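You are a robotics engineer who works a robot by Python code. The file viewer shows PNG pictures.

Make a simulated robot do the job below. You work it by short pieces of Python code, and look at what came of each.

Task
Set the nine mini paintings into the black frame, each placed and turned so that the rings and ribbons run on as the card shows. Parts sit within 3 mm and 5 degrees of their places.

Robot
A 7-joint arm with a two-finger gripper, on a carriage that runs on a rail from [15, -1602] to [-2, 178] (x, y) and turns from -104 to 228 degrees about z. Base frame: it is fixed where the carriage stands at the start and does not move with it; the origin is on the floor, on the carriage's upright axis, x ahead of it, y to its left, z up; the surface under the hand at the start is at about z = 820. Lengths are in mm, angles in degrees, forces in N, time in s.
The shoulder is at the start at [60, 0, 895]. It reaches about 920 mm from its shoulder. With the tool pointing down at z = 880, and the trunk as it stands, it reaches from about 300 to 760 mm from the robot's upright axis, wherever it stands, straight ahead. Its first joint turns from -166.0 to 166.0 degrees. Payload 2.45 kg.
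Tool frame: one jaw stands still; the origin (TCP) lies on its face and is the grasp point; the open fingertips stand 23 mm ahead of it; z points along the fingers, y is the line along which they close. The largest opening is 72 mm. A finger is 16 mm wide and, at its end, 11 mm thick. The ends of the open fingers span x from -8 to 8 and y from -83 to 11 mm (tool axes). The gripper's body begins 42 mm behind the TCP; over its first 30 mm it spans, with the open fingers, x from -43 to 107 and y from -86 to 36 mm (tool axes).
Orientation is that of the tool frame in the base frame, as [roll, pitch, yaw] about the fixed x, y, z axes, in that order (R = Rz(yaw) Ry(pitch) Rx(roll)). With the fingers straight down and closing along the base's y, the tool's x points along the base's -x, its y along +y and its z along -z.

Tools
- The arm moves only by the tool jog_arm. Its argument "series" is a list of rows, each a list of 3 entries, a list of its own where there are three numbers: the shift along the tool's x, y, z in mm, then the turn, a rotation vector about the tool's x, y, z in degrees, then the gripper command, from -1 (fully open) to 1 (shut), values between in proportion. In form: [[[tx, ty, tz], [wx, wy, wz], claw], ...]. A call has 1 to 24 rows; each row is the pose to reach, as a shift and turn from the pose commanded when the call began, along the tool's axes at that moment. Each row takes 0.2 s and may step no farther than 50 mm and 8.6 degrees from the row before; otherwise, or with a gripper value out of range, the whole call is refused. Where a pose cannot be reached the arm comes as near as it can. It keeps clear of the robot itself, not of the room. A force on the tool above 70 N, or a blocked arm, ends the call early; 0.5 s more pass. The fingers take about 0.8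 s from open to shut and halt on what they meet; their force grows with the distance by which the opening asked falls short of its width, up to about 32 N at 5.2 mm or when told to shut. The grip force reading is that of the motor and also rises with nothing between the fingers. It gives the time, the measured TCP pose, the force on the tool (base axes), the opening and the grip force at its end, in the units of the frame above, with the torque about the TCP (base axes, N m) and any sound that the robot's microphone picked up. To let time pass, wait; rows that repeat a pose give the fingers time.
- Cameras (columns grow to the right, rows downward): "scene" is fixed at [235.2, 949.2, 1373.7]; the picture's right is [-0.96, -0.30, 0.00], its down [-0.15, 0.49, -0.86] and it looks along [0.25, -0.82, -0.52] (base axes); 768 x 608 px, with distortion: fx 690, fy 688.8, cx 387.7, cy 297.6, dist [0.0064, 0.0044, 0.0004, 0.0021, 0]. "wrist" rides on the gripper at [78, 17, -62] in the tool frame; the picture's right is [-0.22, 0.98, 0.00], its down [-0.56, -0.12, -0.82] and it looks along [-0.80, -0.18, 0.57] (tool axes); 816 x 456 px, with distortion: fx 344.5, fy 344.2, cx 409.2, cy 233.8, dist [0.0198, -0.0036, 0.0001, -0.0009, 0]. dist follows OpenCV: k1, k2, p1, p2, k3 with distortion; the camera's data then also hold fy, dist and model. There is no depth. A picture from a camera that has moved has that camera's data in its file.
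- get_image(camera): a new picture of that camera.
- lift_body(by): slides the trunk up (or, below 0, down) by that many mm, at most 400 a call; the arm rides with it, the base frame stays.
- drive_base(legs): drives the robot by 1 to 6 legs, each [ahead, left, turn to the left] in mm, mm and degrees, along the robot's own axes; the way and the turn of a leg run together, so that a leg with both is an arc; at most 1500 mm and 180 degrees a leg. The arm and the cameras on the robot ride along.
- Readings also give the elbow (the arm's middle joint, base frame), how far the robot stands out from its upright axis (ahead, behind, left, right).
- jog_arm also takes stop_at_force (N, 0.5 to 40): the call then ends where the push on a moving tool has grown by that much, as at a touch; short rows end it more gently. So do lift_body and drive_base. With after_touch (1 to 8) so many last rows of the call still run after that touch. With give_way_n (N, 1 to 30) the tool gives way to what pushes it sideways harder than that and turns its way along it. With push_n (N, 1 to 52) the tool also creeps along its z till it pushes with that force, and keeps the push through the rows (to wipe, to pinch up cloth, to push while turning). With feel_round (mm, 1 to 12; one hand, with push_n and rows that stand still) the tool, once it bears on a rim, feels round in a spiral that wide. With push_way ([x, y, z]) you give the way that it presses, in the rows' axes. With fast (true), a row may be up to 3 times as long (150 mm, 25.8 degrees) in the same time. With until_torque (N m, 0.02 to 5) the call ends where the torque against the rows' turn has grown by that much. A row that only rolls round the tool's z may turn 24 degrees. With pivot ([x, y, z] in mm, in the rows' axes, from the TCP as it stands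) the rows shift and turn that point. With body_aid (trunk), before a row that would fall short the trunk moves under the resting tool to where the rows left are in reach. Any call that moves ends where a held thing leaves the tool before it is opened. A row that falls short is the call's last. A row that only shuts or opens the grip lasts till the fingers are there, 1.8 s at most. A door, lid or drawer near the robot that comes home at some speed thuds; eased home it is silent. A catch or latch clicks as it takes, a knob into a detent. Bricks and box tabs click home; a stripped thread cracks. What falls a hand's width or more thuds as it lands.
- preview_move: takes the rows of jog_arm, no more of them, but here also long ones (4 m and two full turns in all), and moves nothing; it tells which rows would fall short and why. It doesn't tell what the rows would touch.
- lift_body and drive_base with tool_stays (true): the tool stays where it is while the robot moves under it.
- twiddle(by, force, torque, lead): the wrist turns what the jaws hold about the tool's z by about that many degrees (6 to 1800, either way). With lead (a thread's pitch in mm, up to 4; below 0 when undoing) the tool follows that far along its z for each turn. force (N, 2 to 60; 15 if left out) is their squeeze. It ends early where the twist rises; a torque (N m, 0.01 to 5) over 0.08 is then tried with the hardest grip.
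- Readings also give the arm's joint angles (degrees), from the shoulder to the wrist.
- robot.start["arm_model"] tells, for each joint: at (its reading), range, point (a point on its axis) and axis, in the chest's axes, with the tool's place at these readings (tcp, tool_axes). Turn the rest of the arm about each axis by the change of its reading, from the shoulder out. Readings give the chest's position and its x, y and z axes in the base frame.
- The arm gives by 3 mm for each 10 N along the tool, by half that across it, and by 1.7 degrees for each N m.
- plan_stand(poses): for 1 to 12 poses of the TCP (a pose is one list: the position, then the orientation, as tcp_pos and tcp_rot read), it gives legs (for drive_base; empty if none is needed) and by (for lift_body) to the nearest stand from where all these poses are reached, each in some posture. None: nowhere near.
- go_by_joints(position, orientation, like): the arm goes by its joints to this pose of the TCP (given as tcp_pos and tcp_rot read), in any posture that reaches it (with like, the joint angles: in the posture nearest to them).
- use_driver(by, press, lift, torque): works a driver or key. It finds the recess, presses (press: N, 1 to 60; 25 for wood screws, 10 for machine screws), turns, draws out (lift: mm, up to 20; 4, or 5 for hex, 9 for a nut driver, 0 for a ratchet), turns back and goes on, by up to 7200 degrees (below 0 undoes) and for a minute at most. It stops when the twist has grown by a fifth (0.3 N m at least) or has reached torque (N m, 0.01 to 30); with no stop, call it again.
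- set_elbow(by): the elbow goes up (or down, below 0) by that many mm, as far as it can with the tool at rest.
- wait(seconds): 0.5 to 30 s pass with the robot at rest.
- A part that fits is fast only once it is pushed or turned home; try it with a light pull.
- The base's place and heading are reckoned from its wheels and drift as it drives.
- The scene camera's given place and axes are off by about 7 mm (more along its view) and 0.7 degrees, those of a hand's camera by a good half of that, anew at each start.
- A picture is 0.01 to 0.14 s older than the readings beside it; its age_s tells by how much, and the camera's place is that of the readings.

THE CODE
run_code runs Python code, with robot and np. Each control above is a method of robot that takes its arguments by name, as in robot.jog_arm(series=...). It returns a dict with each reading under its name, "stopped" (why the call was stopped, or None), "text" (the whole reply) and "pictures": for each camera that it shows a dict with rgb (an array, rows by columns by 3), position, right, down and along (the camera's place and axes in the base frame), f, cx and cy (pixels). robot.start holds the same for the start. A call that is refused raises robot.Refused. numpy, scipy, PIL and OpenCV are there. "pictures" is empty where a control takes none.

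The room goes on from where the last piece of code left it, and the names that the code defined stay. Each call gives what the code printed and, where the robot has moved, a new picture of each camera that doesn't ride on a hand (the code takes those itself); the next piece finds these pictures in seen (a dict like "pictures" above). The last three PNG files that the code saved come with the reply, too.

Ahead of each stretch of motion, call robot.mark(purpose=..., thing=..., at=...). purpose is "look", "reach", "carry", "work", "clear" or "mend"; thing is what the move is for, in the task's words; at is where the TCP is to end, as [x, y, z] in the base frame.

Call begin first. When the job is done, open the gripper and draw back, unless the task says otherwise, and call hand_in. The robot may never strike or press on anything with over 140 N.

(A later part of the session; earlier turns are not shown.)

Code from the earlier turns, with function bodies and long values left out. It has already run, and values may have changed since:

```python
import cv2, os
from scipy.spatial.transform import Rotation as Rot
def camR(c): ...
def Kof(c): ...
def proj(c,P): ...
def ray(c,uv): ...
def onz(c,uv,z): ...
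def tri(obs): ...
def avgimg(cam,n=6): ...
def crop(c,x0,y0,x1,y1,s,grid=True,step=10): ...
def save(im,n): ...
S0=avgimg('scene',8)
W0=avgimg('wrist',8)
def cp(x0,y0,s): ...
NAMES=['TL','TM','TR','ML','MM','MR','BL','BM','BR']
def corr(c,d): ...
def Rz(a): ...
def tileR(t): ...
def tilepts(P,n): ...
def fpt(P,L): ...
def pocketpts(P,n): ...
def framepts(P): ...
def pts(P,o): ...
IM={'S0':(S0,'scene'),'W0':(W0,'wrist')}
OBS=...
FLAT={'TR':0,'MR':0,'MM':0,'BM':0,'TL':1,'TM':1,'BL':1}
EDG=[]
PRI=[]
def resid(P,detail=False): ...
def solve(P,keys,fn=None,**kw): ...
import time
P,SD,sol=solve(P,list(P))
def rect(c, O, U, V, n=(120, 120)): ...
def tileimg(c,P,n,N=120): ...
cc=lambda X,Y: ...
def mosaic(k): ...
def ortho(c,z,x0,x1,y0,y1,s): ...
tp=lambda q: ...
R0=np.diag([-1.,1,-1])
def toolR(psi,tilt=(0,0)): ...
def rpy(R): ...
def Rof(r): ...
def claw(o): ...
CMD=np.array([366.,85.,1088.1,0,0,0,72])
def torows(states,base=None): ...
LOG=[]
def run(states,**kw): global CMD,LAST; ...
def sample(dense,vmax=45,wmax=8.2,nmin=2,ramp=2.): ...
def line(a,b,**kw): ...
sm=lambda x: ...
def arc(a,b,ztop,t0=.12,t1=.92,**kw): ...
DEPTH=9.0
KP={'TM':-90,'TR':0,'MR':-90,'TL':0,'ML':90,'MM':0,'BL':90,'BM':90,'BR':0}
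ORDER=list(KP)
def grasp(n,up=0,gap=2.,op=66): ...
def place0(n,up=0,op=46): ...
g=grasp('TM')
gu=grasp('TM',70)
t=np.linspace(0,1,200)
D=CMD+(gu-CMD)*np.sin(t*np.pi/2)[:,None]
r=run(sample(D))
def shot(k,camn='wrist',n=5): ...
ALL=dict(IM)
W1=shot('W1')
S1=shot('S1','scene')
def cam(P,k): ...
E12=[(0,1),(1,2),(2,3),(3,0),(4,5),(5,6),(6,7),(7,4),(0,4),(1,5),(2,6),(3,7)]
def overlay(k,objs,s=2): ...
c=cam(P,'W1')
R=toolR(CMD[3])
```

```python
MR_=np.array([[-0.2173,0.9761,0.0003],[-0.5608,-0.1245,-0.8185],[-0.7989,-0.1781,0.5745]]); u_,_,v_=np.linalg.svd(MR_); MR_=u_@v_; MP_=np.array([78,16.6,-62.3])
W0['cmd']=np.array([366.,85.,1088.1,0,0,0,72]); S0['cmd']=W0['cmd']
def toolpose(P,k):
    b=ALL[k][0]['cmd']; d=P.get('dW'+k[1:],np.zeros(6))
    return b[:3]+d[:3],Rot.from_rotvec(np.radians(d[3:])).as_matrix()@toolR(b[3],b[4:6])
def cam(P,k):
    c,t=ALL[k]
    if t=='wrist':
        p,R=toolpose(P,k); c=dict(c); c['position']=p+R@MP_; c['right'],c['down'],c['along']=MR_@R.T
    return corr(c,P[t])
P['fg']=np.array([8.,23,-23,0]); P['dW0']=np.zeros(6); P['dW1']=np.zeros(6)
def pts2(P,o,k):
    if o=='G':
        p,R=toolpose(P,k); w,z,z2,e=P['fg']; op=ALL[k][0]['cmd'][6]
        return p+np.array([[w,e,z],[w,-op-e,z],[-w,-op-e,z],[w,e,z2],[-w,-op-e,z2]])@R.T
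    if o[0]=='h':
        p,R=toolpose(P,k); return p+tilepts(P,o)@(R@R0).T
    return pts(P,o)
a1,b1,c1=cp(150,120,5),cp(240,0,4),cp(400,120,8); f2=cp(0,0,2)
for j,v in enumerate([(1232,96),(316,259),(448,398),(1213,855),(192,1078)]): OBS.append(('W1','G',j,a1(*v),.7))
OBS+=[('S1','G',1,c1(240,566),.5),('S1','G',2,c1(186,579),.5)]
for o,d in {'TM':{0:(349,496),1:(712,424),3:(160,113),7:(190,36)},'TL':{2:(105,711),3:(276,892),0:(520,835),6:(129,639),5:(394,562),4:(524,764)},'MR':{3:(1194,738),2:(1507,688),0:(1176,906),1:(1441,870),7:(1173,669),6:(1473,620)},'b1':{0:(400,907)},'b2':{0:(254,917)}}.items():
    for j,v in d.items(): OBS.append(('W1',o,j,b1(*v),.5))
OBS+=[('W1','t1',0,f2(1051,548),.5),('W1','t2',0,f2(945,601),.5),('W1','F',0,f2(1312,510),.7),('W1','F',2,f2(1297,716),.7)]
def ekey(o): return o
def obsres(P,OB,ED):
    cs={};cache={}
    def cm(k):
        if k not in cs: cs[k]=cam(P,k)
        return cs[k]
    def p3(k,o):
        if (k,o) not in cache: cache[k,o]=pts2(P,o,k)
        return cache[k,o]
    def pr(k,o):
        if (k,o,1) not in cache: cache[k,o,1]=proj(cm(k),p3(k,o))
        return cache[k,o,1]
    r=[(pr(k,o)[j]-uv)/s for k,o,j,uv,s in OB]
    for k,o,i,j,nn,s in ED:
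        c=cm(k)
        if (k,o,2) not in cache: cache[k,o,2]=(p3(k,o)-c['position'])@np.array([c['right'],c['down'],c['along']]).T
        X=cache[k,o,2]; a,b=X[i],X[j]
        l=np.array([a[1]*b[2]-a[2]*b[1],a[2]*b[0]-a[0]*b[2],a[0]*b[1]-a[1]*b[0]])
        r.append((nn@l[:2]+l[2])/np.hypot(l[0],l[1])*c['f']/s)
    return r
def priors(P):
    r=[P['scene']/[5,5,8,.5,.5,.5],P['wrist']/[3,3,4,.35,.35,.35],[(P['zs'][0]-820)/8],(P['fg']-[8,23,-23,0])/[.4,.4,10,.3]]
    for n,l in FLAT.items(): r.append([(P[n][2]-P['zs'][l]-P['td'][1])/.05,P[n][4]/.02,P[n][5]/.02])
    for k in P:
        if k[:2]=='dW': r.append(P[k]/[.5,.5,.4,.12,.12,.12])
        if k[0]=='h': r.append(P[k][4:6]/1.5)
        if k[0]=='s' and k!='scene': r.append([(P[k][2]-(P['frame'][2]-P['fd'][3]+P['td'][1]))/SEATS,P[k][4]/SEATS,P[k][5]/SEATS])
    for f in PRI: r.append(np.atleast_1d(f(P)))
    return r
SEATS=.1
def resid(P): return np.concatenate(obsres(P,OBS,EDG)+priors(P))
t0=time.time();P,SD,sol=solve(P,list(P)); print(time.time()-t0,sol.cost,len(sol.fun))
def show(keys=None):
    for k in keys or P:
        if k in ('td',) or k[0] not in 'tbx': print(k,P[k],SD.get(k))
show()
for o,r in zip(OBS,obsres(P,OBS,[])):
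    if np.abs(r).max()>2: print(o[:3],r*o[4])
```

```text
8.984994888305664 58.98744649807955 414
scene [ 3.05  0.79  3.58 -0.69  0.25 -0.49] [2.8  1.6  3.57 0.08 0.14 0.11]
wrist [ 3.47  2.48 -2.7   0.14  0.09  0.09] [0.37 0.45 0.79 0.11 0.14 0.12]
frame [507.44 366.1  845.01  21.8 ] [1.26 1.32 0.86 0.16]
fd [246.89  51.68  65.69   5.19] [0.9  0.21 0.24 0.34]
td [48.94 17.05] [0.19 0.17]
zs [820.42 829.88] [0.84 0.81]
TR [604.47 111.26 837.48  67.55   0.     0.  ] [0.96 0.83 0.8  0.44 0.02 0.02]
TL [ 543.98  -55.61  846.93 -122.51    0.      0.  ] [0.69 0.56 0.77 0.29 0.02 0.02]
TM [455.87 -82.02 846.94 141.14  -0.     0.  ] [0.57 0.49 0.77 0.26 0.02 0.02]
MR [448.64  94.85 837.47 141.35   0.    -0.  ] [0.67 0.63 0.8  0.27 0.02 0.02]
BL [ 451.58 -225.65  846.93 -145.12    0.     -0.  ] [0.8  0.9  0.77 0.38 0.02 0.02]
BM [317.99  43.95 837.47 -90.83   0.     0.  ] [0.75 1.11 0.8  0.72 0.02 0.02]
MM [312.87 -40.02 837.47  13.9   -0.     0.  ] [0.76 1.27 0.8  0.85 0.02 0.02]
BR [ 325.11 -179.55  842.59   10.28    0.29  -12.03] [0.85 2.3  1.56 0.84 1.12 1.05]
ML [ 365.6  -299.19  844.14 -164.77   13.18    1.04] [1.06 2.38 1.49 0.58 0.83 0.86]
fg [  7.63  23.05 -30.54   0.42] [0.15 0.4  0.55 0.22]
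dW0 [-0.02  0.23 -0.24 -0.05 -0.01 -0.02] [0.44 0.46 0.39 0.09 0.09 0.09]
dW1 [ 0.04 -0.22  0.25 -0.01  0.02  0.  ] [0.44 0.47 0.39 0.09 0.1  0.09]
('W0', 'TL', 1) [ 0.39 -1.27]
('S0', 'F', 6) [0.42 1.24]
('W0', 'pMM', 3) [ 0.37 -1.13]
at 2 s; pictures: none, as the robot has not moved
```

```python
from scipy.ndimage import map_coordinates, gaussian_filter1d
FACES={'top':(0,1,2,3),'bot':(7,6,5,4),0:(0,4,5,1),1:(1,5,6,2),2:(2,6,7,3),3:(3,7,4,0)}
def gmask(k):
    c=cam(P,k); m=np.zeros(c['rgb'].shape[:2],np.uint8); p,R=toolpose(P,k); op=c['cmd'][6]
    def box(x,y,z):
        q=np.array([[a,b,d] for a in x for b in y for d in z]); cv2.fillConvexPoly(m,cv2.convexHull(np.int32(proj(c,p+q@R.T))),1)
    if ALL[k][1]=='wrist':
        cv2.fillPoly(m,[np.int32([(390,134),(436,128),(460,315),(386,320)])],1)
        cv2.fillPoly(m,[np.int32([(0,456),(0,405),(30,360),(65,344),(490,305),(530,328),(556,456)])],1)
        box((-9,9),(-op-18,-op+1),(-40,24))
    else:
        box((-10,10),(-op-18,-op+1),(-45,24)); box((-10,10),(-1,18),(-45,24)); box((-45,35),(-88,38),(-250,-40)); box((30,108),(-5,38),(-100,-42))
    return m
def hidden(c,X,boxes):
    h=np.zeros(len(X),bool)
    for q in boxes:
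        A=np.array([q[1]-q[0],q[3]-q[0],q[4]-q[0]]); L=np.linalg.norm(A,axis=1); A=A/L[:,None]
        o=A@(c['position']-q[0]); d=(X-c['position'])@A.T
        with np.errstate(all='ignore'): t1=(-.6-o)/d; t2=(L+.6-o)/d
        a=np.minimum(t1,t2).max(1); b=np.maximum(t1,t2).min(1); h|=(a<b)&(a<1)&(b>0)
    return h
def visfaces(c,q,inner=False):
    v={}
    for f,ix in FACES.items():
        n=np.cross(q[ix[1]]-q[ix[0]],q[ix[2]]-q[ix[1]]); n/=np.linalg.norm(n)
        d=c['position']-q[list(ix)].mean(0); v[f]=(-1 if inner else 1)*n@d/np.linalg.norm(d)
    return v
DBG={}
def edges(k,objs,occ,rng=3.,sig=.35):
    c=cam(P,k); im=c['rgb'].astype(float); m=gmask(k); out=[]; Hh,Ww=m.shape; DBG[k]=[]
    for o in objs:
        q=pts2(P,o,k); pk=o[0]=='p'; v=visfaces(c,q,pk); bx=[pts2(P,b,k) for b in occ if b!=o]
        if not pk and o!='F' and o[0] not in 'sh': bx.append(framepts(P))
        for i,j in E12:
            fs=[f for f,ix in FACES.items() if i in ix and j in ix]; pol=0; r_=rng
            if pk:
                if j-i==4: continue
                w=[f for f in fs if not isinstance(f,str)][0]
                if v[w]<=0: continue
            elif max(v[f] for f in fs)<=0: continue
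            if (o=='F' or o[0]=='s') and j>=4: continue
            e=proj(c,q[[i,j]])
            n=int(np.clip(np.linalg.norm(e[0]-e[1])/1.5,0,60))
            if n<8: continue
            t=np.linspace(.1,.9,n)[:,None]; X=q[i]*(1-t)+q[j]*t; uv=proj(c,X)
            tg=proj(c,X+(q[j]-q[i])*.01)-uv; tg/=np.linalg.norm(tg,axis=1)[:,None]+1e-9; nr=tg[:,::-1]*[1,-1]
            ok=(uv[:,0]>5)&(uv[:,0]<Ww-6)&(uv[:,1]>5)&(uv[:,1]<Hh-6)
            ok[ok]&=m[uv[ok,1].astype(int),uv[ok,0].astype(int)]==0
            ok&=~hidden(c,X,bx)
            if ok.sum()<7: continue
            X,uv,nr=X[ok],uv[ok],nr[ok]
            thin=False
            for f in ([w] if pk else fs):
                if v[f]>-0.03:
                    off=2*(q[list(FACES[f])].mean(0)-(q[i]+q[j])/2); wd=np.median(((proj(c,X+off*.2)-uv)*nr).sum(1))*5
                    if abs(wd)<(2.5 if pk else 3.5): thin=True
                    if pk: pol=-np.sign(wd)
                    else: r_=min(r_,abs(wd)*.55)
            if thin: continue
            s=np.arange(-r_-2,r_+2.01,.25); G=uv[:,None]+s[None,:,None]*nr[:,None]
            pf=np.stack([map_coordinates(im[...,ch],[G[...,1],G[...,0]],order=1,mode='nearest') for ch in range(3)],-1)
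            g=gaussian_filter1d(pf,2.4,axis=1,order=1)*4
            g=pol*g.sum(-1)/1.7 if pk else np.linalg.norm(g,axis=-1)
            a=g[:,8:-8].argmax(1)+8; ii=np.arange(len(a)); y0,y1,y2=g[ii,a-1],g[ii,a],g[ii,a+1]
            good=(y1>=y0)&(y1>=y2)&(y1>6)
            d=s[a]+.25*.5*(y0-y2)/np.minimum(y0-2*y1+y2,-1e-6)
            if good.sum()<7: continue
            d,uv,nr=d[good],uv[good],nr[good]; x=np.linalg.norm(uv-uv[0],axis=1); best=None
            rs=np.random.RandomState(0)
            for _ in range(40):
                i1,i2=rs.choice(len(x),2,replace=False); sl=(d[i2]-d[i1])/(x[i2]-x[i1]); inl=np.abs(d[i1]+sl*(x-x[i1])-d)<.35
                if best is None or inl.sum()>best.sum(): best=inl
            if best.sum()<max(7,.55*ok.sum()): continue
            pl=np.polyfit(x[best],d[best],1); idx=np.where(best)[0]; sel=idx[[int(len(idx)*.12),int(len(idx)*.88)]]
            pp=uv[sel]+np.polyval(pl,x[sel])[:,None]*nr[sel]
            nn=cv2.undistortPoints(pp.reshape(-1,1,2),Kof(c),np.array(c['dist'],float)).reshape(-1,2)
            out.append((k,o,i,j,nn,sig*(1 if best.sum()>15 else 1.5)*(1.5 if o=='F' else 1))); DBG[k].append(pp)
    return out
def setedges(k,objs,occ,**kw):
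    global EDG
    e=edges(k,objs,occ,**kw); EDG=[x for x in EDG if not(x[0]==k and x[1] in objs)]+e; return len(e)
POCK=['p'+n for n in NAMES]
def overlay(k,objs,s=2):
    c=cam(P,k); im=cv2.resize(c['rgb'],None,fx=s,fy=s,interpolation=cv2.INTER_CUBIC).copy(); I=lambda uv:tuple(int(v) for v in np.round((uv+.5)*s-.5))
    for o in objs:
        for uv in proj(c,pts2(P,o,k)):
            if abs(uv).max()<3000: cv2.circle(im,I(uv),2,(0,255,0),-1)
    for pp in DBG.get(k,[]): cv2.line(im,I(pp[0]),I(pp[1]),(0,255,255),1)
    return im
for k in('S0','W0','W1'): print(setedges(k,NAMES+POCK+['F'],NAMES,rng=2.5))
t0=time.time();P,SD,sol=solve(P,list(P)); print(time.time()-t0,sol.cost,len(sol.fun)); show()
def bad(th=.9,k=None):
    E=[e for e in EDG if k is None or e[0]==k]; rr=obsres(P,[],E)
    print('rms px',np.sqrt(np.mean([(r*e[5])**2 for e,r in zip(E,rr)])).round(2),len(E),[(e[:4],(r*e[5]).round(1).tolist()) for e,r in zip(E,rr) if np.abs(r*e[5]).max()>th])
bad(); save(overlay('W1',NAMES+['G']),'a.png')
```

```text
63
53
70
4.229883909225464 134.83251710568533 786
scene [ 3.26  0.04  0.12 -0.76  0.23 -0.49] [2.66 1.24 3.22 0.05 0.13 0.09]
wrist [ 3.41  2.82 -3.08  0.25  0.16  0.14] [0.35 0.43 0.71 0.09 0.14 0.11]
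frame [507.41 367.42 844.88  21.8 ] [1.16 1.21 0.77 0.15]
fd [248.04  51.8   65.82   5.26] [0.79 0.19 0.2  0.08]
td [49.22 17.17] [0.16 0.11]
zs [820.12 829.25] [0.78 0.76]
TR [604.72 111.99 837.3   67.54   0.    -0.  ] [0.82 0.75 0.75 0.33 0.02 0.02]
TL [ 544.25  -55.33  846.44 -122.6     0.      0.  ] [0.63 0.52 0.74 0.23 0.02 0.02]
TM [455.77 -81.88 846.42 141.09  -0.    -0.  ] [0.55 0.44 0.74 0.21 0.02 0.02]
MR [448.37  95.52 837.27 141.34   0.    -0.  ] [0.59 0.54 0.75 0.22 0.02 0.02]
BL [ 451.41 -225.2   846.42 -145.15    0.     -0.  ] [0.77 0.76 0.74 0.32 0.02 0.02]
BM [317.35  45.47 837.32 -90.79   0.    -0.  ] [0.65 0.58 0.75 0.25 0.02 0.02]
MM [312.16 -38.68 837.3   13.94  -0.     0.  ] [0.7  0.82 0.75 0.76 0.02 0.02]
BR [ 324.53 -180.14  841.85   10.9     0.74  -12.25] [0.79 1.85 1.23 0.62 0.77 0.75]
ML [ 365.22 -298.6   844.02 -164.75   13.47    1.08] [0.99 1.62 1.17 0.58 0.74 0.71]
fg [  7.61  23.07 -30.76   0.46] [0.15 0.4  0.53 0.2 ]
dW0 [-0.02  0.18 -0.29 -0.04 -0.04 -0.01] [0.43 0.45 0.38 0.08 0.09 0.08]
dW1 [ 0.05 -0.17  0.29 -0.03  0.09 -0.01] [0.43 0.45 0.38 0.08 0.09 0.08]
rms px 0.3 186 [(('S0', 'TL', 0, 1), [-1.2, -0.0]), (('S0', 'MM', 6, 7), [0.6, 2.2]), (('S0', 'BM', 2, 3), [1.0, 0.1]), (('S0', 'BM', 3, 0), [-2.0, 0.8]), (('S0', 'BR', 2, 3), [0.6, -1.3]), (('W0', 'TL', 0, 1), [-1.9, -1.0])]
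at 2 s; pictures: a.png
```

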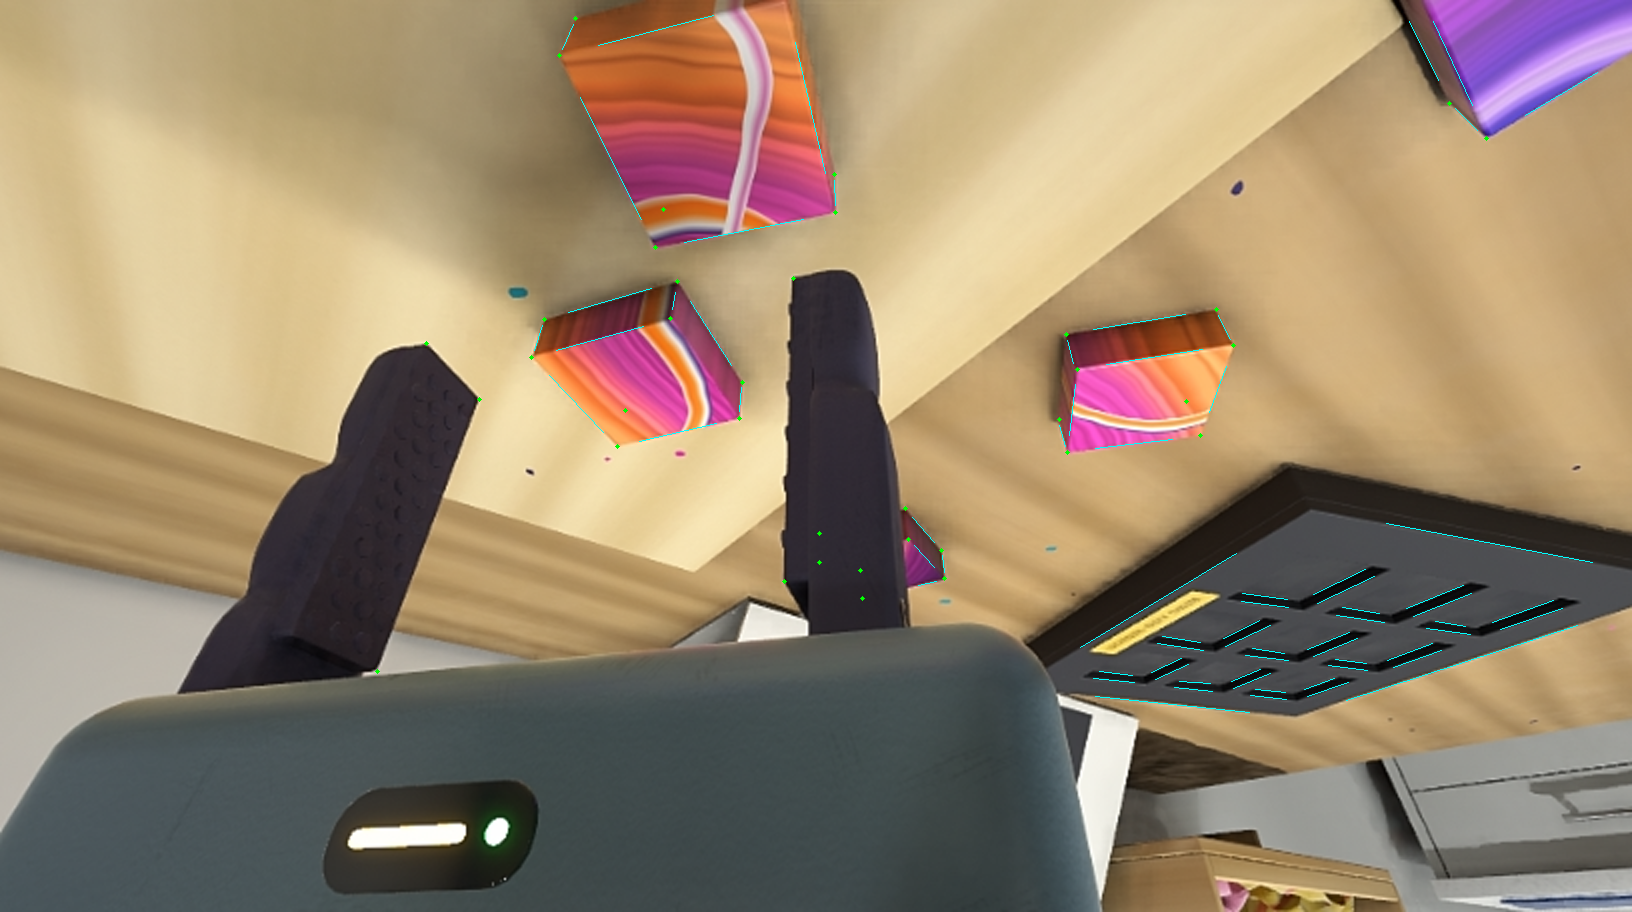

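```python
g=grasp('TM',0,gap=1.8,op=60)
r=run(line(CMD,g,vmax=25))
W2=shot('W2'); P['dW2']=np.zeros(6)
print(setedges('W2',NAMES+['F'],NAMES,rng=4)); bad(1.5,'W2')
save(overlay('W2',NAMES+['G']),'a.png')
if r['stopped'] is None and np.linalg.norm(r['force'])<4:
    g2=g.copy(); g2[6]=45
    r=run([g2]); print(r['text'])
    W3=shot('W3'); W3['cmd'][6]=r['opening']; save(overlay('W3',['TM','G']),'b.png')
```

```text
t 3.9 stop None pos [433.7, -65.3, 859.6] err [-1.52 -0.01 -0.82] [-0.01  0.14 -0.19] F [0.1, 0.9, 0.6] open 60.1 0.0 J [35.3, 18.6, 30.3, 125.5, -26.7, 45.9, -57.7] {}
25
rms px 1.1 25 [(('W2', 'TL', 1, 5), [-3.0, -2.9]), (('W2', 'TM', 2, 6), [2.6, 2.4]), (('W2', 'TM', 3, 7), [1.7, 1.6]), (('W2', 'BM', 6, 7), [2.3, -1.0])]
t 4.7 stop None pos [433.7, -65.3, 859.6] err [-1.52 -0.01 -0.82] [-0.01  0.14 -0.19] F [0.1, -0.1, -0.4] open 48.9 23.8 J [35.3, 18.6, 30.3, 125.5, -26.7, 45.8, -57.7] {}
time_s: 4.7
tcp_pos: [433.7, -65.3, 859.6]
tcp_rot: [179.9, -0.1, -129.1]
force: [0.1, -0.1, -0.4]
mean force: [-0.02, 0.02, -0.1]
torque: [0.0, 0.02, -0.04]
opening: 48.9
grasp_force: 23.8
joint angles: [35.3, 18.6, 30.3, 125.5, -26.7, 45.8, -57.7]
elbow: [202.2, -77.4, 1268.2]
joints allow a turn about the tool's z of: [360.0, -140.0]
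trunk travel left (down, up): [-378.0, 212.0]
robot x, y, heading: [-1.2, -1.9, -0.2]
stands out: [510.0, 228.0, 389.0, 1813.0]
chest position: [0.7, -0.2, 895.4]
chest axes: [[1.0, 0.0, 0.0], [0.0, 1.0, 0.0], [0.0, 0.0, 1.0]]
at 5 s; pictures: scene, a.png, b.png
```

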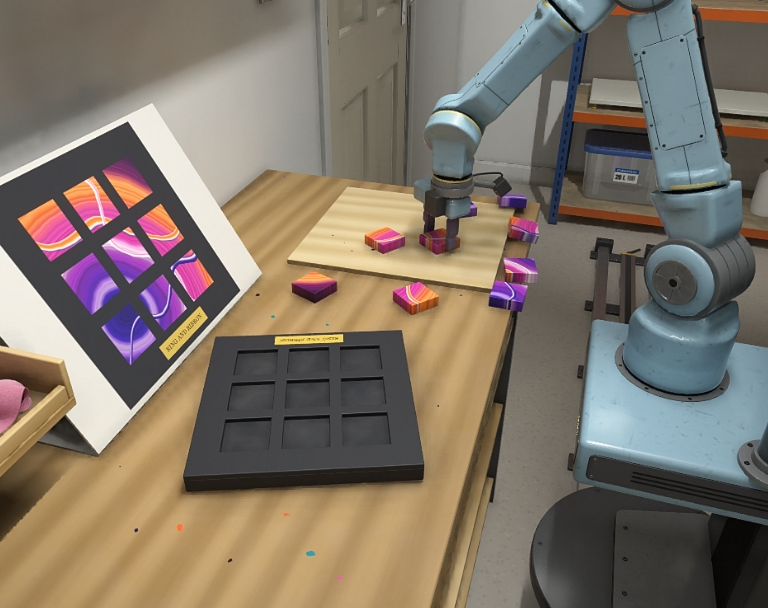

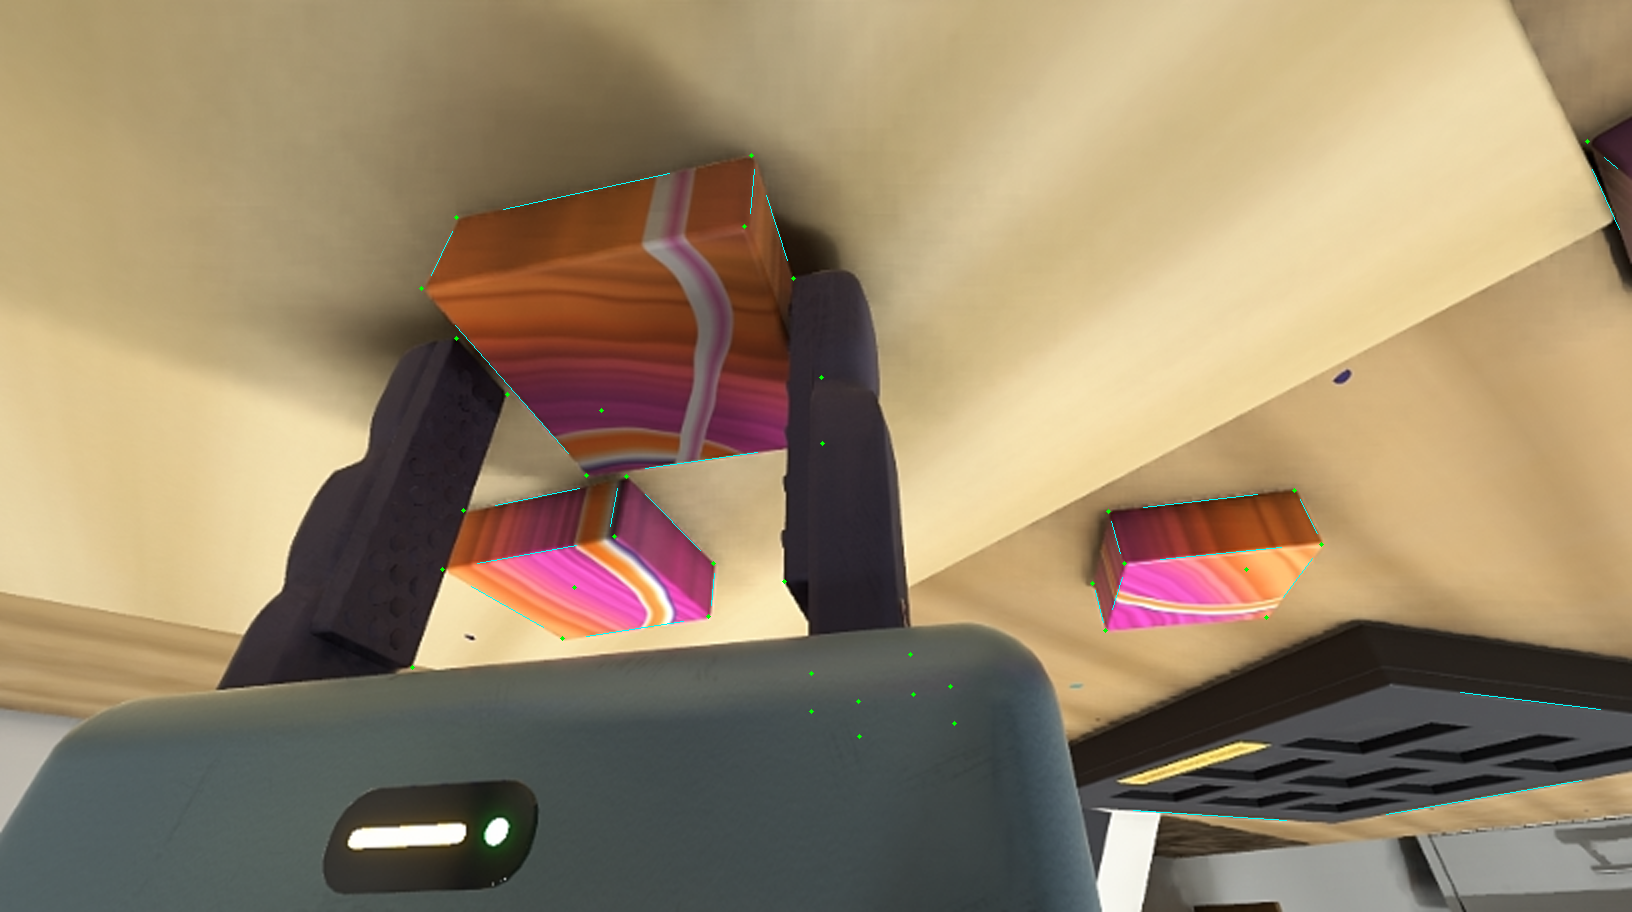

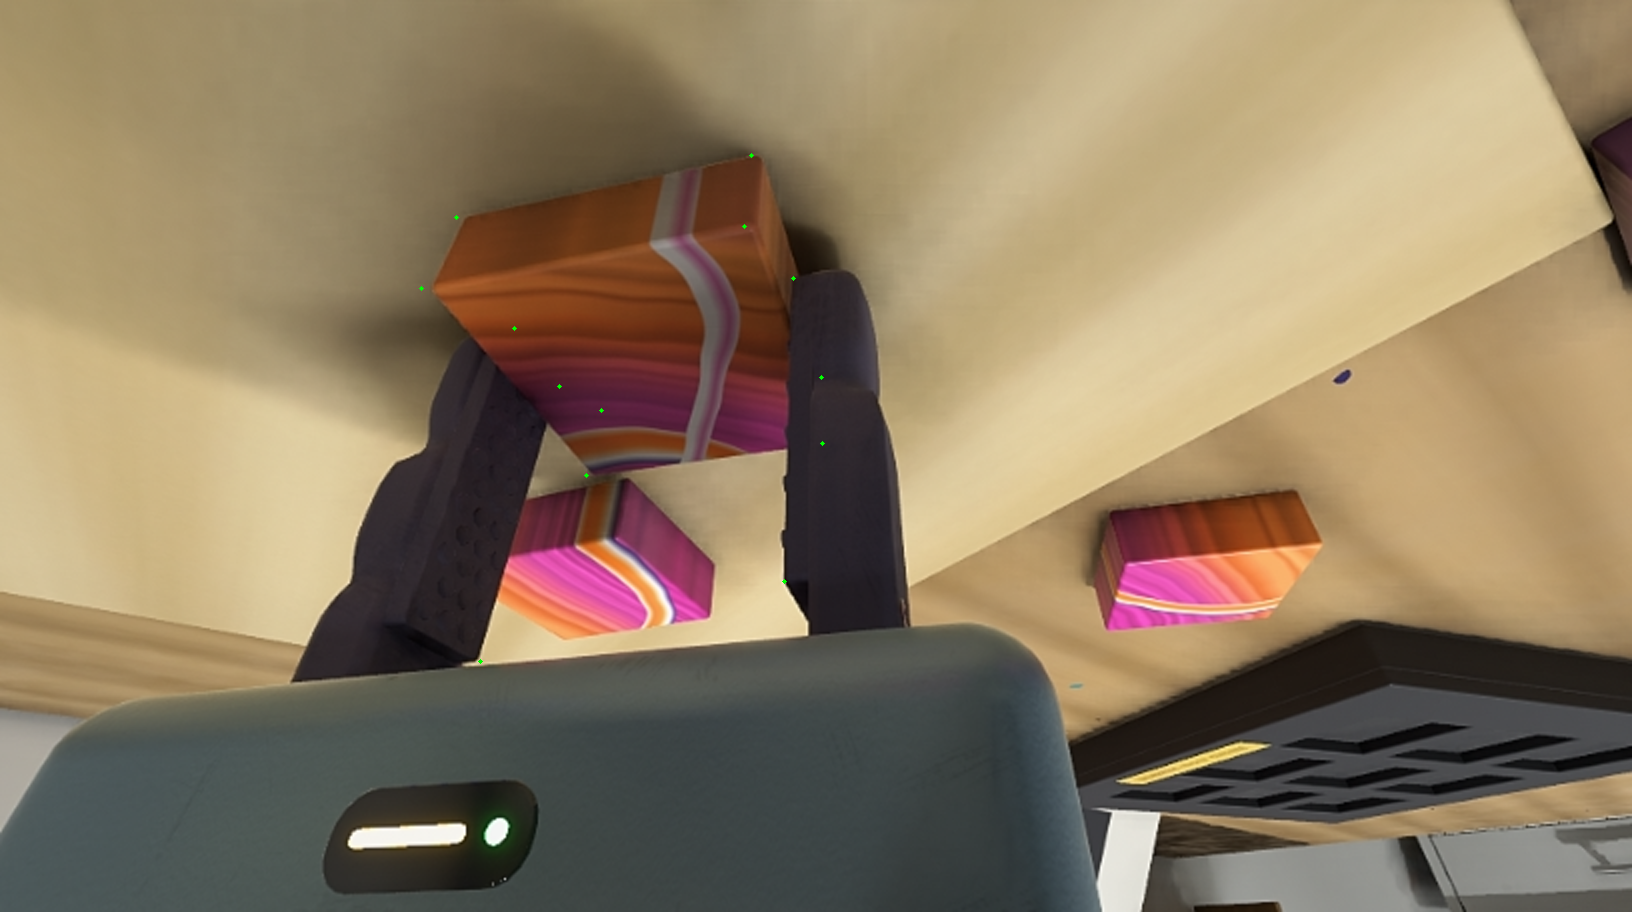

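```python
LOOSE=list(NAMES); SET=[]
def inhand(n,k,kprev):
    p,R=toolpose(P,kprev); A=R@R0; t=P[n]; c=A.T@(t[:3]-p); c[1]=-P['td'][0]/2+.2
    P['h'+n]=np.r_[c,-KP[n],0,0]; LOOSE.remove(n)
    for rg in(5,2.5):
        setedges(k,['h'+n],[],rng=rg,sig=.5); fit(['h'+n],[k])
    print('in hand',P['h'+n],SD['h'+n])
def fit(keys,ims=None):
    global P
    O=[o for o in OBS if ims is None or o[0] in ims]; E=[e for e in EDG if ims is None or e[0] in ims]
    P,sd,s=solve(P,keys,lambda Q:np.concatenate(obsres(Q,O,E)+priors(Q))); SD.update(sd); return s
PRI.append(lambda P:(P['td'][0]-49.2)/.25)
fit(['dW2'],['W2']); setedges('W2',NAMES+POCK+['F'],NAMES,rng=2.5); fit(list(P)); inhand('TM','W3','W2'); show()
def place(n,up=0,d=np.zeros(6)):
    h=P['h'+n]; psi=P['frame'][3]-h[3]; c=pocketpts(P,n)[4:].mean(0)+[0,0,P['td'][1]]
    hb=tilepts(P,'h'+n)[4:].mean(0)+[0,0,P['td'][1]]
    return np.r_[c-Rz(psi)@hb-d[:3],psi-d[5],0,0,CMD[6]]
pl=place('TM'); robot.mark(purpose='carry',thing='top-middle mini painting',at=pl[:3].round(1).tolist())
st=arc(CMD,place('TM',17),935); print(st)
print(robot.preview_move(series=torows(st))['text'])
r=run(st)
def look(k,extra=[],occ=[]):
    c=shot(k); c['cmd'][6]=LAST['opening']; P['d'+k]=np.zeros(6)
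    objs=LOOSE+['s'+n for n in SET]+['p'+n for n in NAMES if n not in SET]+['F']+extra; oc=LOOSE+['s'+n for n in SET]+extra+occ
    for rg in(5,2.5):
        ne=setedges(k,objs,oc,rng=rg); fit(['d'+k],[k])
    print(k,'edges',ne,'d',P['d'+k],SD['d'+k]); bad(1.2,k); return objs
objs=look('W4',['hTM']); save(overlay('W4',objs),'a.png')
```

```text
in hand [  0.2  -24.79 -14.22  89.79  -0.79  -0.73] [0.18 0.18 0.27 0.25 0.44 0.29]
scene [ 3.6  -0.18  0.23 -0.77  0.22 -0.5 ] [2.59 1.12 2.45 0.05 0.13 0.09]
wrist [ 3.36  2.93 -3.04  0.29  0.18  0.17] [0.33 0.41 0.62 0.08 0.13 0.1 ]
frame [507.19 367.46 844.99  21.81] [1.12 0.91 0.65 0.15]
fd [248.01  51.78  65.79   5.26] [0.6  0.16 0.15 0.06]
td [49.28 17.13] [0.11 0.08]
zs [820.21 829.34] [0.64 0.63]
TR [604.56 112.13 837.34  67.55   0.    -0.  ] [0.7  0.63 0.63 0.33 0.02 0.02]
TL [ 544.09  -55.1   846.47 -122.79   -0.      0.  ] [0.51 0.42 0.62 0.2  0.02 0.02]
TM [455.65 -81.64 846.47 140.96  -0.    -0.  ] [0.48 0.34 0.62 0.18 0.02 0.02]
MR [448.29  95.6  837.32 141.47   0.    -0.  ] [0.56 0.43 0.63 0.2  0.02 0.02]
BL [ 451.37 -224.87  846.46 -145.13    0.     -0.  ] [0.69 0.56 0.62 0.32 0.02 0.02]
BM [317.36  45.52 837.35 -90.41   0.    -0.  ] [0.58 0.53 0.63 0.21 0.02 0.02]
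MM [312.13 -38.58 837.34  13.94  -0.     0.  ] [0.62 0.78 0.63 0.76 0.02 0.02]
BR [ 324.5  -179.89  841.89   10.88    0.79  -12.24] [0.71 1.81 1.16 0.62 0.77 0.75]
ML [ 365.2  -298.28  844.03 -164.74   13.51    1.08] [0.91 1.48 1.08 0.58 0.74 0.71]
fg [  7.6   23.07 -30.77   0.44] [0.14 0.4  0.51 0.18]
dW0 [-0.08  0.22 -0.34 -0.07 -0.07  0.01] [0.4  0.43 0.38 0.07 0.08 0.07]
dW1 [-0.04  0.02  0.21 -0.01  0.03  0.  ] [0.33 0.33 0.27 0.07 0.08 0.07]
dW2 [ 0.15 -0.23  0.11 -0.02  0.12 -0.04] [0.33 0.34 0.31 0.07 0.08 0.07]
hTM [  0.2  -24.79 -14.22  89.79  -0.79  -0.73] [0.18 0.18 0.27 0.25 0.44 0.29]
[[435.22 -65.29 877.45  51.09  -0.    -0.    45.  ]
 [435.4  -64.01 911.34  50.78  -0.    -0.    45.  ]
 [439.68 -33.5  931.64  43.57  -0.    -0.    45.  ]
 [444.27  -0.69 935.    35.81  -0.    -0.    45.  ]
 [448.87  32.11 935.    28.06  -0.    -0.    45.  ]
 [453.47  64.92 935.    20.3   -0.    -0.    45.  ]
 [458.06  97.72 935.    12.54  -0.    -0.    45.  ]
 [462.66 130.53 935.     4.79  -0.    -0.    45.  ]
 [467.26 163.33 935.    -2.97  -0.    -0.    45.  ]
 [471.85 196.14 935.   -10.73  -0.    -0.    45.  ]
 [476.45 228.94 935.   -18.48  -0.    -0.    45.  ]
 [481.05 261.75 935.   -26.24  -0.    -0.    45.  ]
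 [485.65 294.55 935.   -33.99  -0.    -0.    45.  ]
 [490.24 327.36 935.   -41.75  -0.    -0.    45.  ]
 [494.84 360.16 934.62 -49.51  -0.    -0.    45.  ]
 [499.44 392.97 930.51 -57.26  -0.    -0.    45.  ]
 [504.03 425.77 917.51 -65.02  -0.    -0.    45.  ]
 [505.79 438.31 888.11 -67.98   0.     0.    45.  ]
 [505.79 438.31 871.08 -67.98   0.     0.    45.  ]]
every row is in reach
t 8.9 stop None pos [505.2, 439.5, 874.5] err [-0.59  1.19  3.42] [ 0.13 -0.06 -0.32] F [4.4, 1.8, 8.3] open 48.9 23.8 J [-37.1, 45.7, 14.2, 69.5, -33.0, 78.0, 97.8] {}
W4 edges 36 d [-1.08 -0.67  3.08 -0.01 -0.02 -0.23] [0.13 0.09 0.09 0.04 0.04 0.05]
rms px 0.55 36 [(('W4', 'F', 2, 3), [-1.7, -1.1]), (('W4', 'hTM', 3, 0), [1.3, -0.0]), (('W4', 'hTM', 6, 7), [1.3, 1.3])]
at 9 s; pictures: scene, a.png
```

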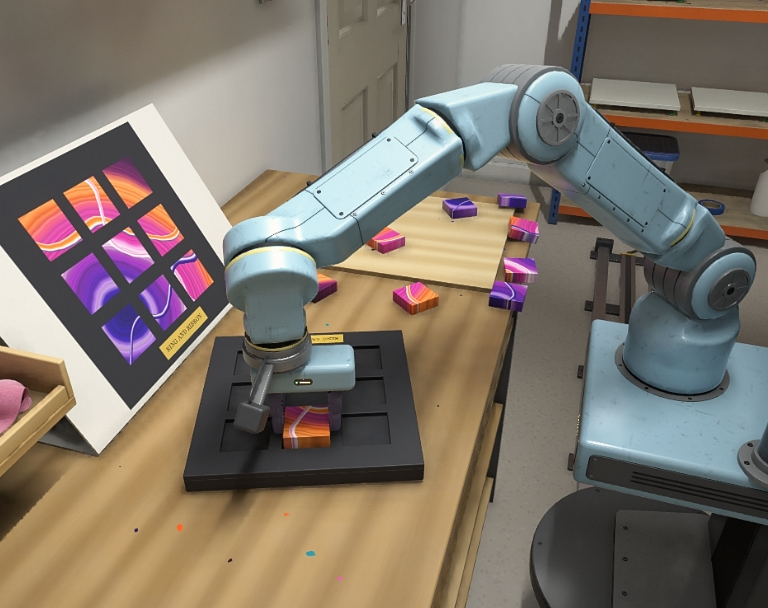

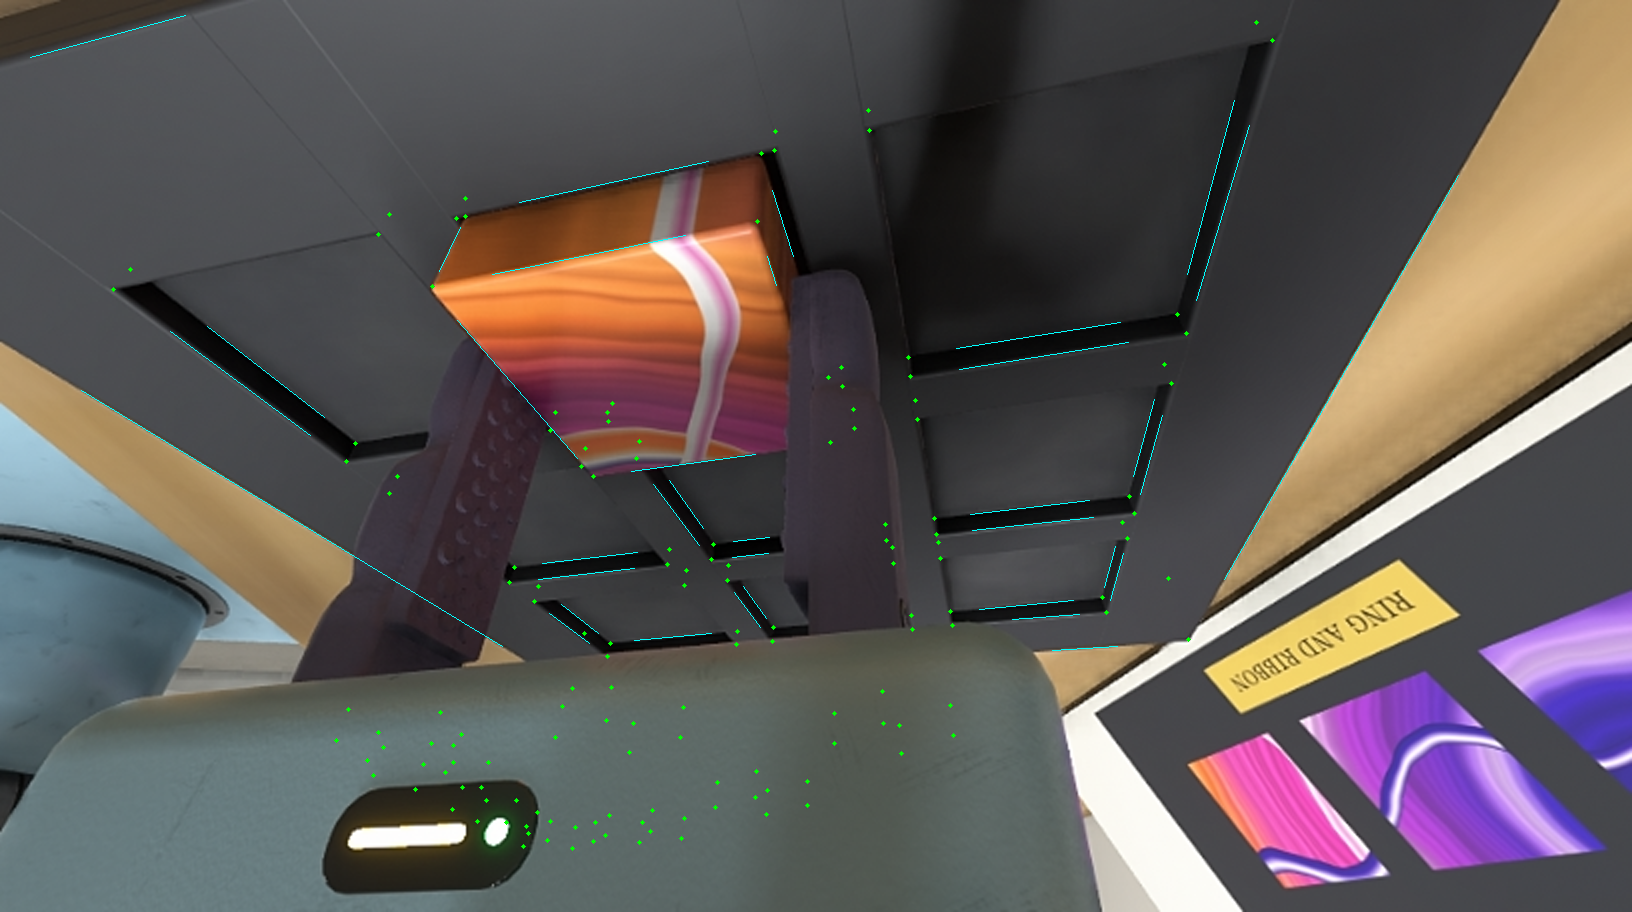

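```python
def place(n,up=0,d=np.zeros(6)):
    h=P['h'+n]; psi=P['frame'][3]-h[3]; c=pocketpts(P,n)[4:].mean(0)
    hb=tilepts(P,'h'+n)[4:].mean(0)
    return np.r_[c-Rz(psi)@hb-d[:3]+[0,0,up],psi-d[5],0,0,CMD[6]]
print(LAST['text'])
def rel(n,k):
    q=pts2(P,'h'+n,k)[4:]; L=(q-pocketpts(P,n)[4:].mean(0))@Rz(P['frame'][3]); u=L[1]-L[0]
    return L.mean(0),np.degrees(np.arctan2(u[1],u[0])).round(2),L[:,2]
print(rel('TM','W4'))
S4=shot('S4','scene',8)
def framecheck(k,occ):
    global P
    e=edges(k,['F'],occ,rng=2.5); e0=[x for x in EDG if x[0]=='S0' and x[1]=='F']
    print([(x[2:4],(r*x[5]).round(2).tolist()) for x,r in zip(e,obsres(P,[],e))]); print([(x[2:4],(r*x[5]).round(2).tolist()) for x,r in zip(e0,obsres(P,[],e0))])
framecheck('S4',['hTM'])
save(np.clip(128+3*(S4['rgb'].astype(int)-S0['rgb']),0,255).astype(np.uint8)[150:520,150:560].repeat(3,0).repeat(3,1),'a.png')
c=dict(ALL['W4'][0]); c['rgb']=(255*(c['rgb']/255.)**.55).astype(np.uint8); save(crop(c,190,50,450,250,6,step=20),'b.png')
```

```text
time_s: 8.9
tcp_pos: [505.2, 439.5, 874.5]
tcp_rot: [179.9, -0.1, 111.7]
force: [4.4, 1.8, 8.3]
torque: [-0.15, 0.18, 0.02]
opening: 48.9
grasp_force: 23.8
joint angles: [-37.1, 45.7, 14.2, 69.5, -33.0, 78.0, 97.8]
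elbow: [308.7, 198.7, 1150.9]
joints allow a turn about the tool's z of: [170.0, -280.0]
trunk travel left (down, up): [-378.0, 212.0]
robot x, y, heading: [-1.2, -1.9, -0.2]
stands out: [566.0, 228.0, 544.0, 1813.0]
chest position: [0.6, -0.3, 895.8]
chest axes: [[1.0, -0.0001, 0.0002], [0.0001, 1.0, 0.0002], [-0.0002, -0.0002, 1.0]]
(array([-1.24, -0.12,  3.07]), np.float64(-0.23), array([3.72, 3.06, 2.42, 3.08]))
[((0, 1), [0.18, 0.24]), ((1, 2), [0.31, 0.4]), ((2, 3), [0.42, 0.44]), ((3, 0), [0.24, 0.21])]
[((0, 1), [0.24, 0.29]), ((1, 2), [0.31, 0.44]), ((2, 3), [0.26, 0.45]), ((3, 0), [0.22, 0.23])]
at 9 s; pictures: a.png, b.png
```

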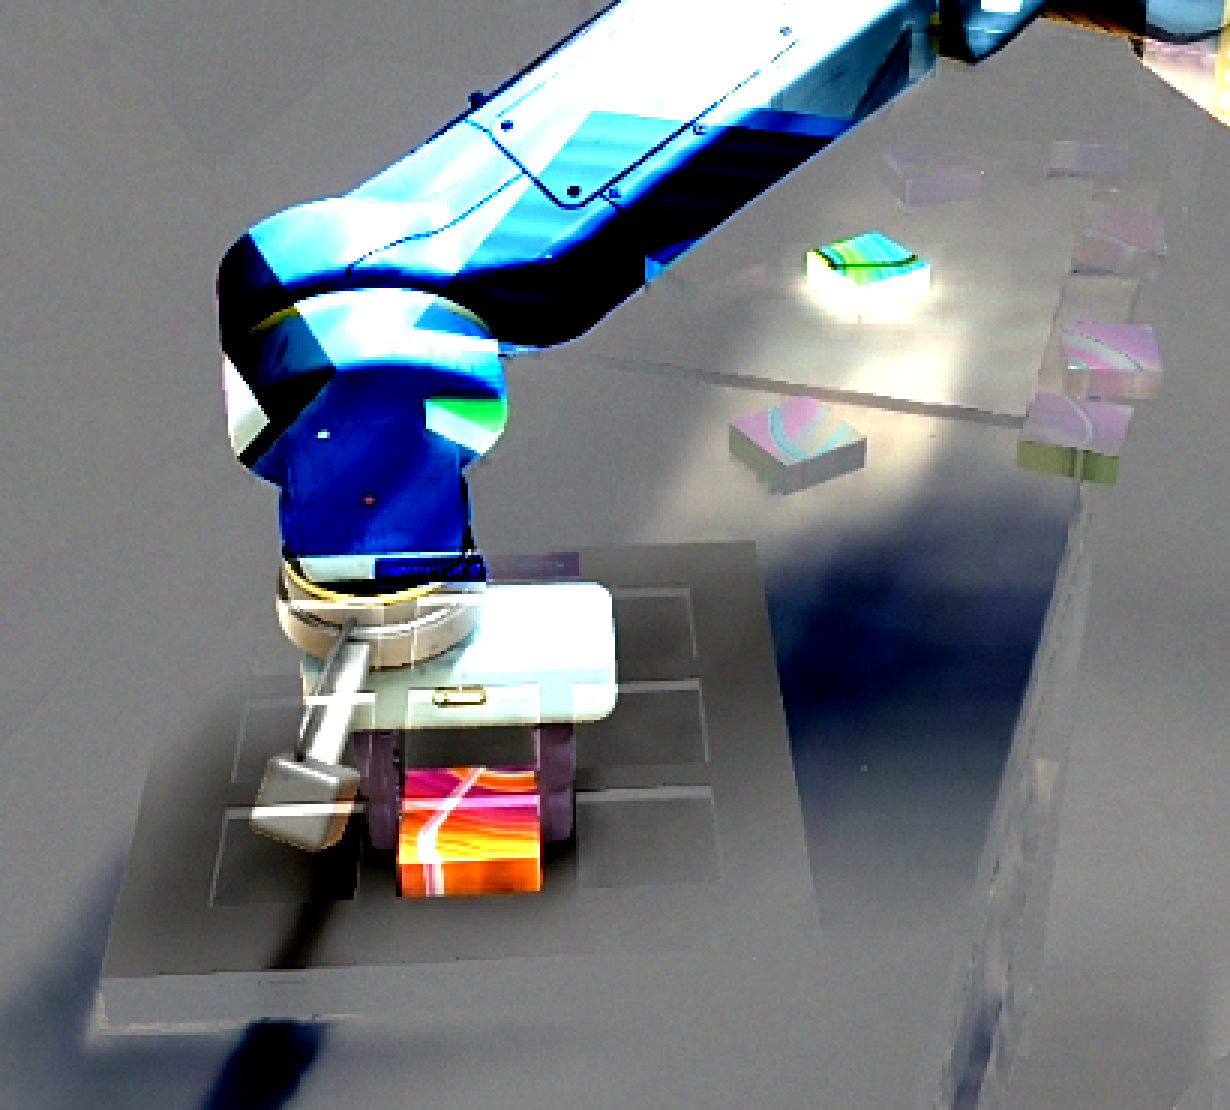

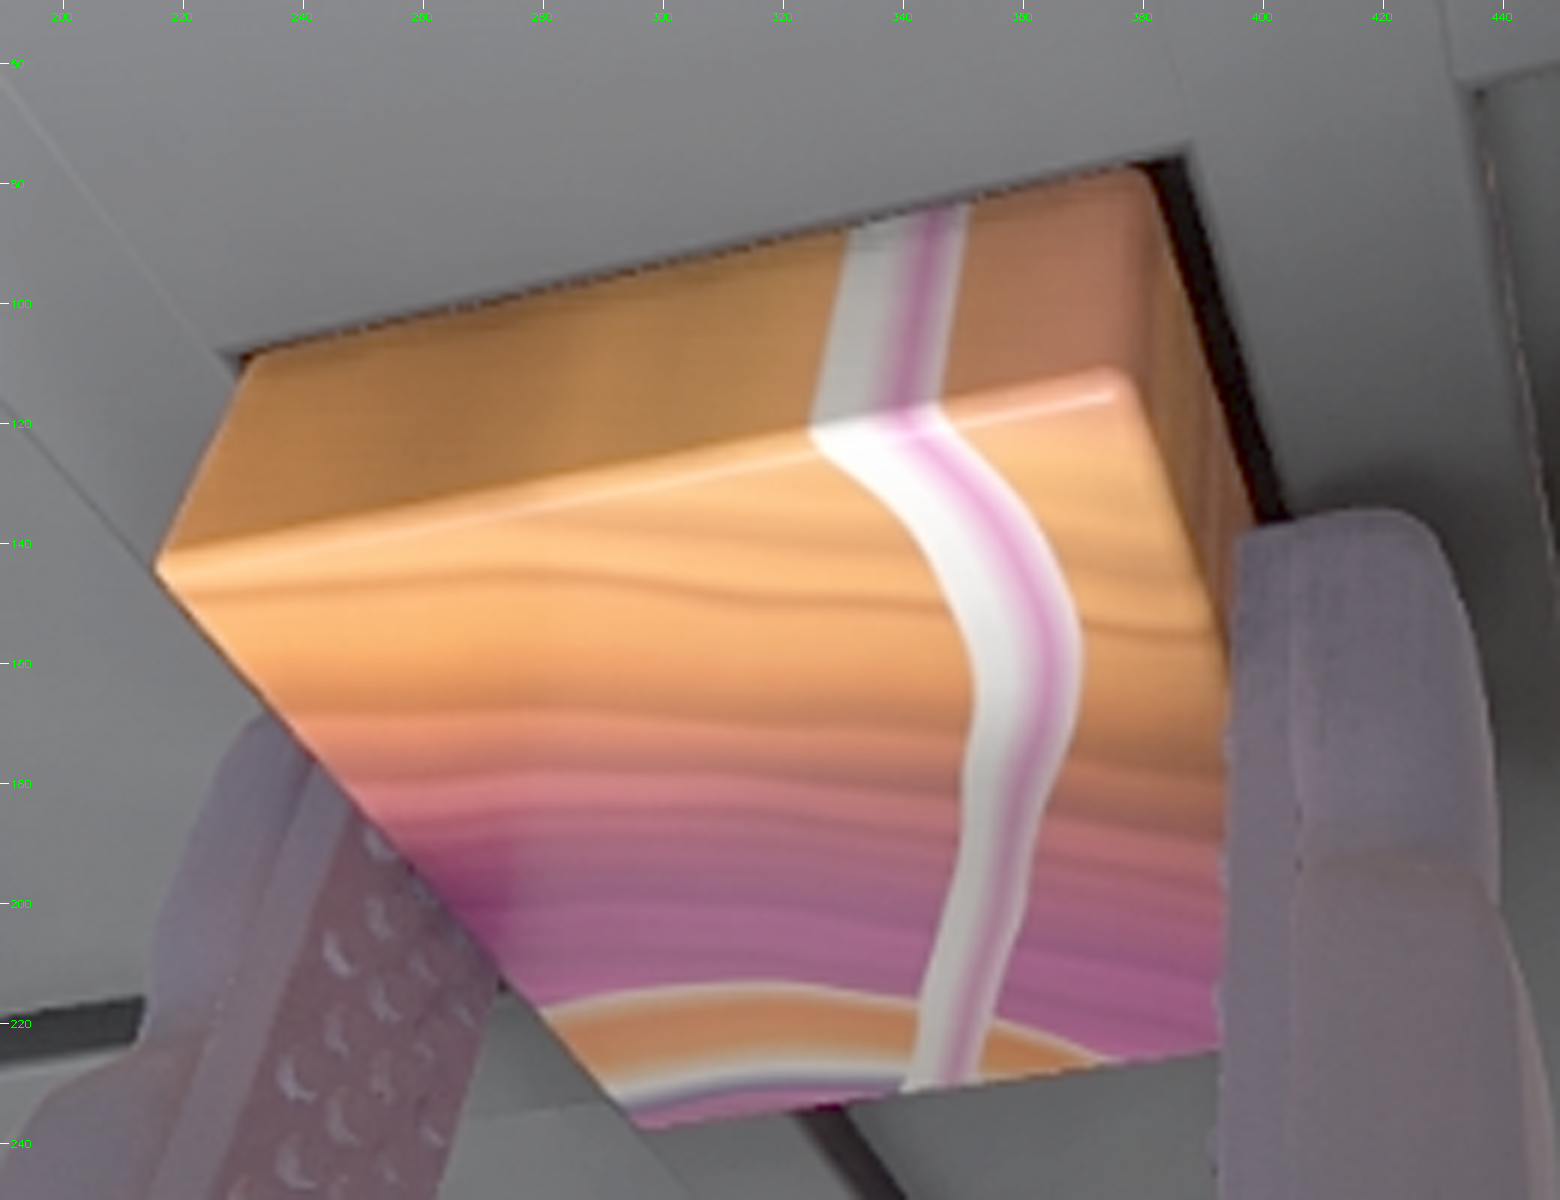

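```python
U=Rz(P['frame'][3])[:,0]; V=Rz(P['frame'][3])[:,1]
a=CMD.copy(); a[:3]+=1.9*U+[0,0,.3]
robot.mark(purpose='carry',thing='top-middle mini painting',at=a[:3].round(1).tolist())
r=run([a]); print(r['torque'])
EDG=[e for e in EDG if e[0]!='W4']; del P['dW4']
objs=look('W5',[],['hTM']); print(rel('TM','W5'))
def zoom(k,box=(190,50,450,250),s=5):
    c=dict(ALL[k][0]); c['rgb']=(255*(c['rgb']/255.)**.55).astype(np.uint8); return crop(c,*box,s,step=20)
save(zoom('W5'),'b.png')
```

```text
t 9.3 stop None pos [507.0, 438.7, 870.6] err [-0.55 -0.32 -0.78] [ 0.07 -0.19 -0.02] F [-0.5, 0.4, 0.6] open 48.9 23.9 J [-37.2, 45.9, 14.1, 69.5, -32.9, 77.6, 97.9] {}
[0.0, -0.02, -0.01]
W5 edges 27 d [-2.01 -0.69 -0.39 -0.04 -0.07 -0.12] [0.13 0.09 0.09 0.05 0.04 0.04]
rms px 0.49 27 [(('W5', 'F', 2, 3), [-1.5, -0.9])]
(array([-0.19,  0.12, -0.11]), np.float64(-0.13), array([ 0.54, -0.09, -0.77, -0.14]))
at 9 s; pictures: scene, b.png
```

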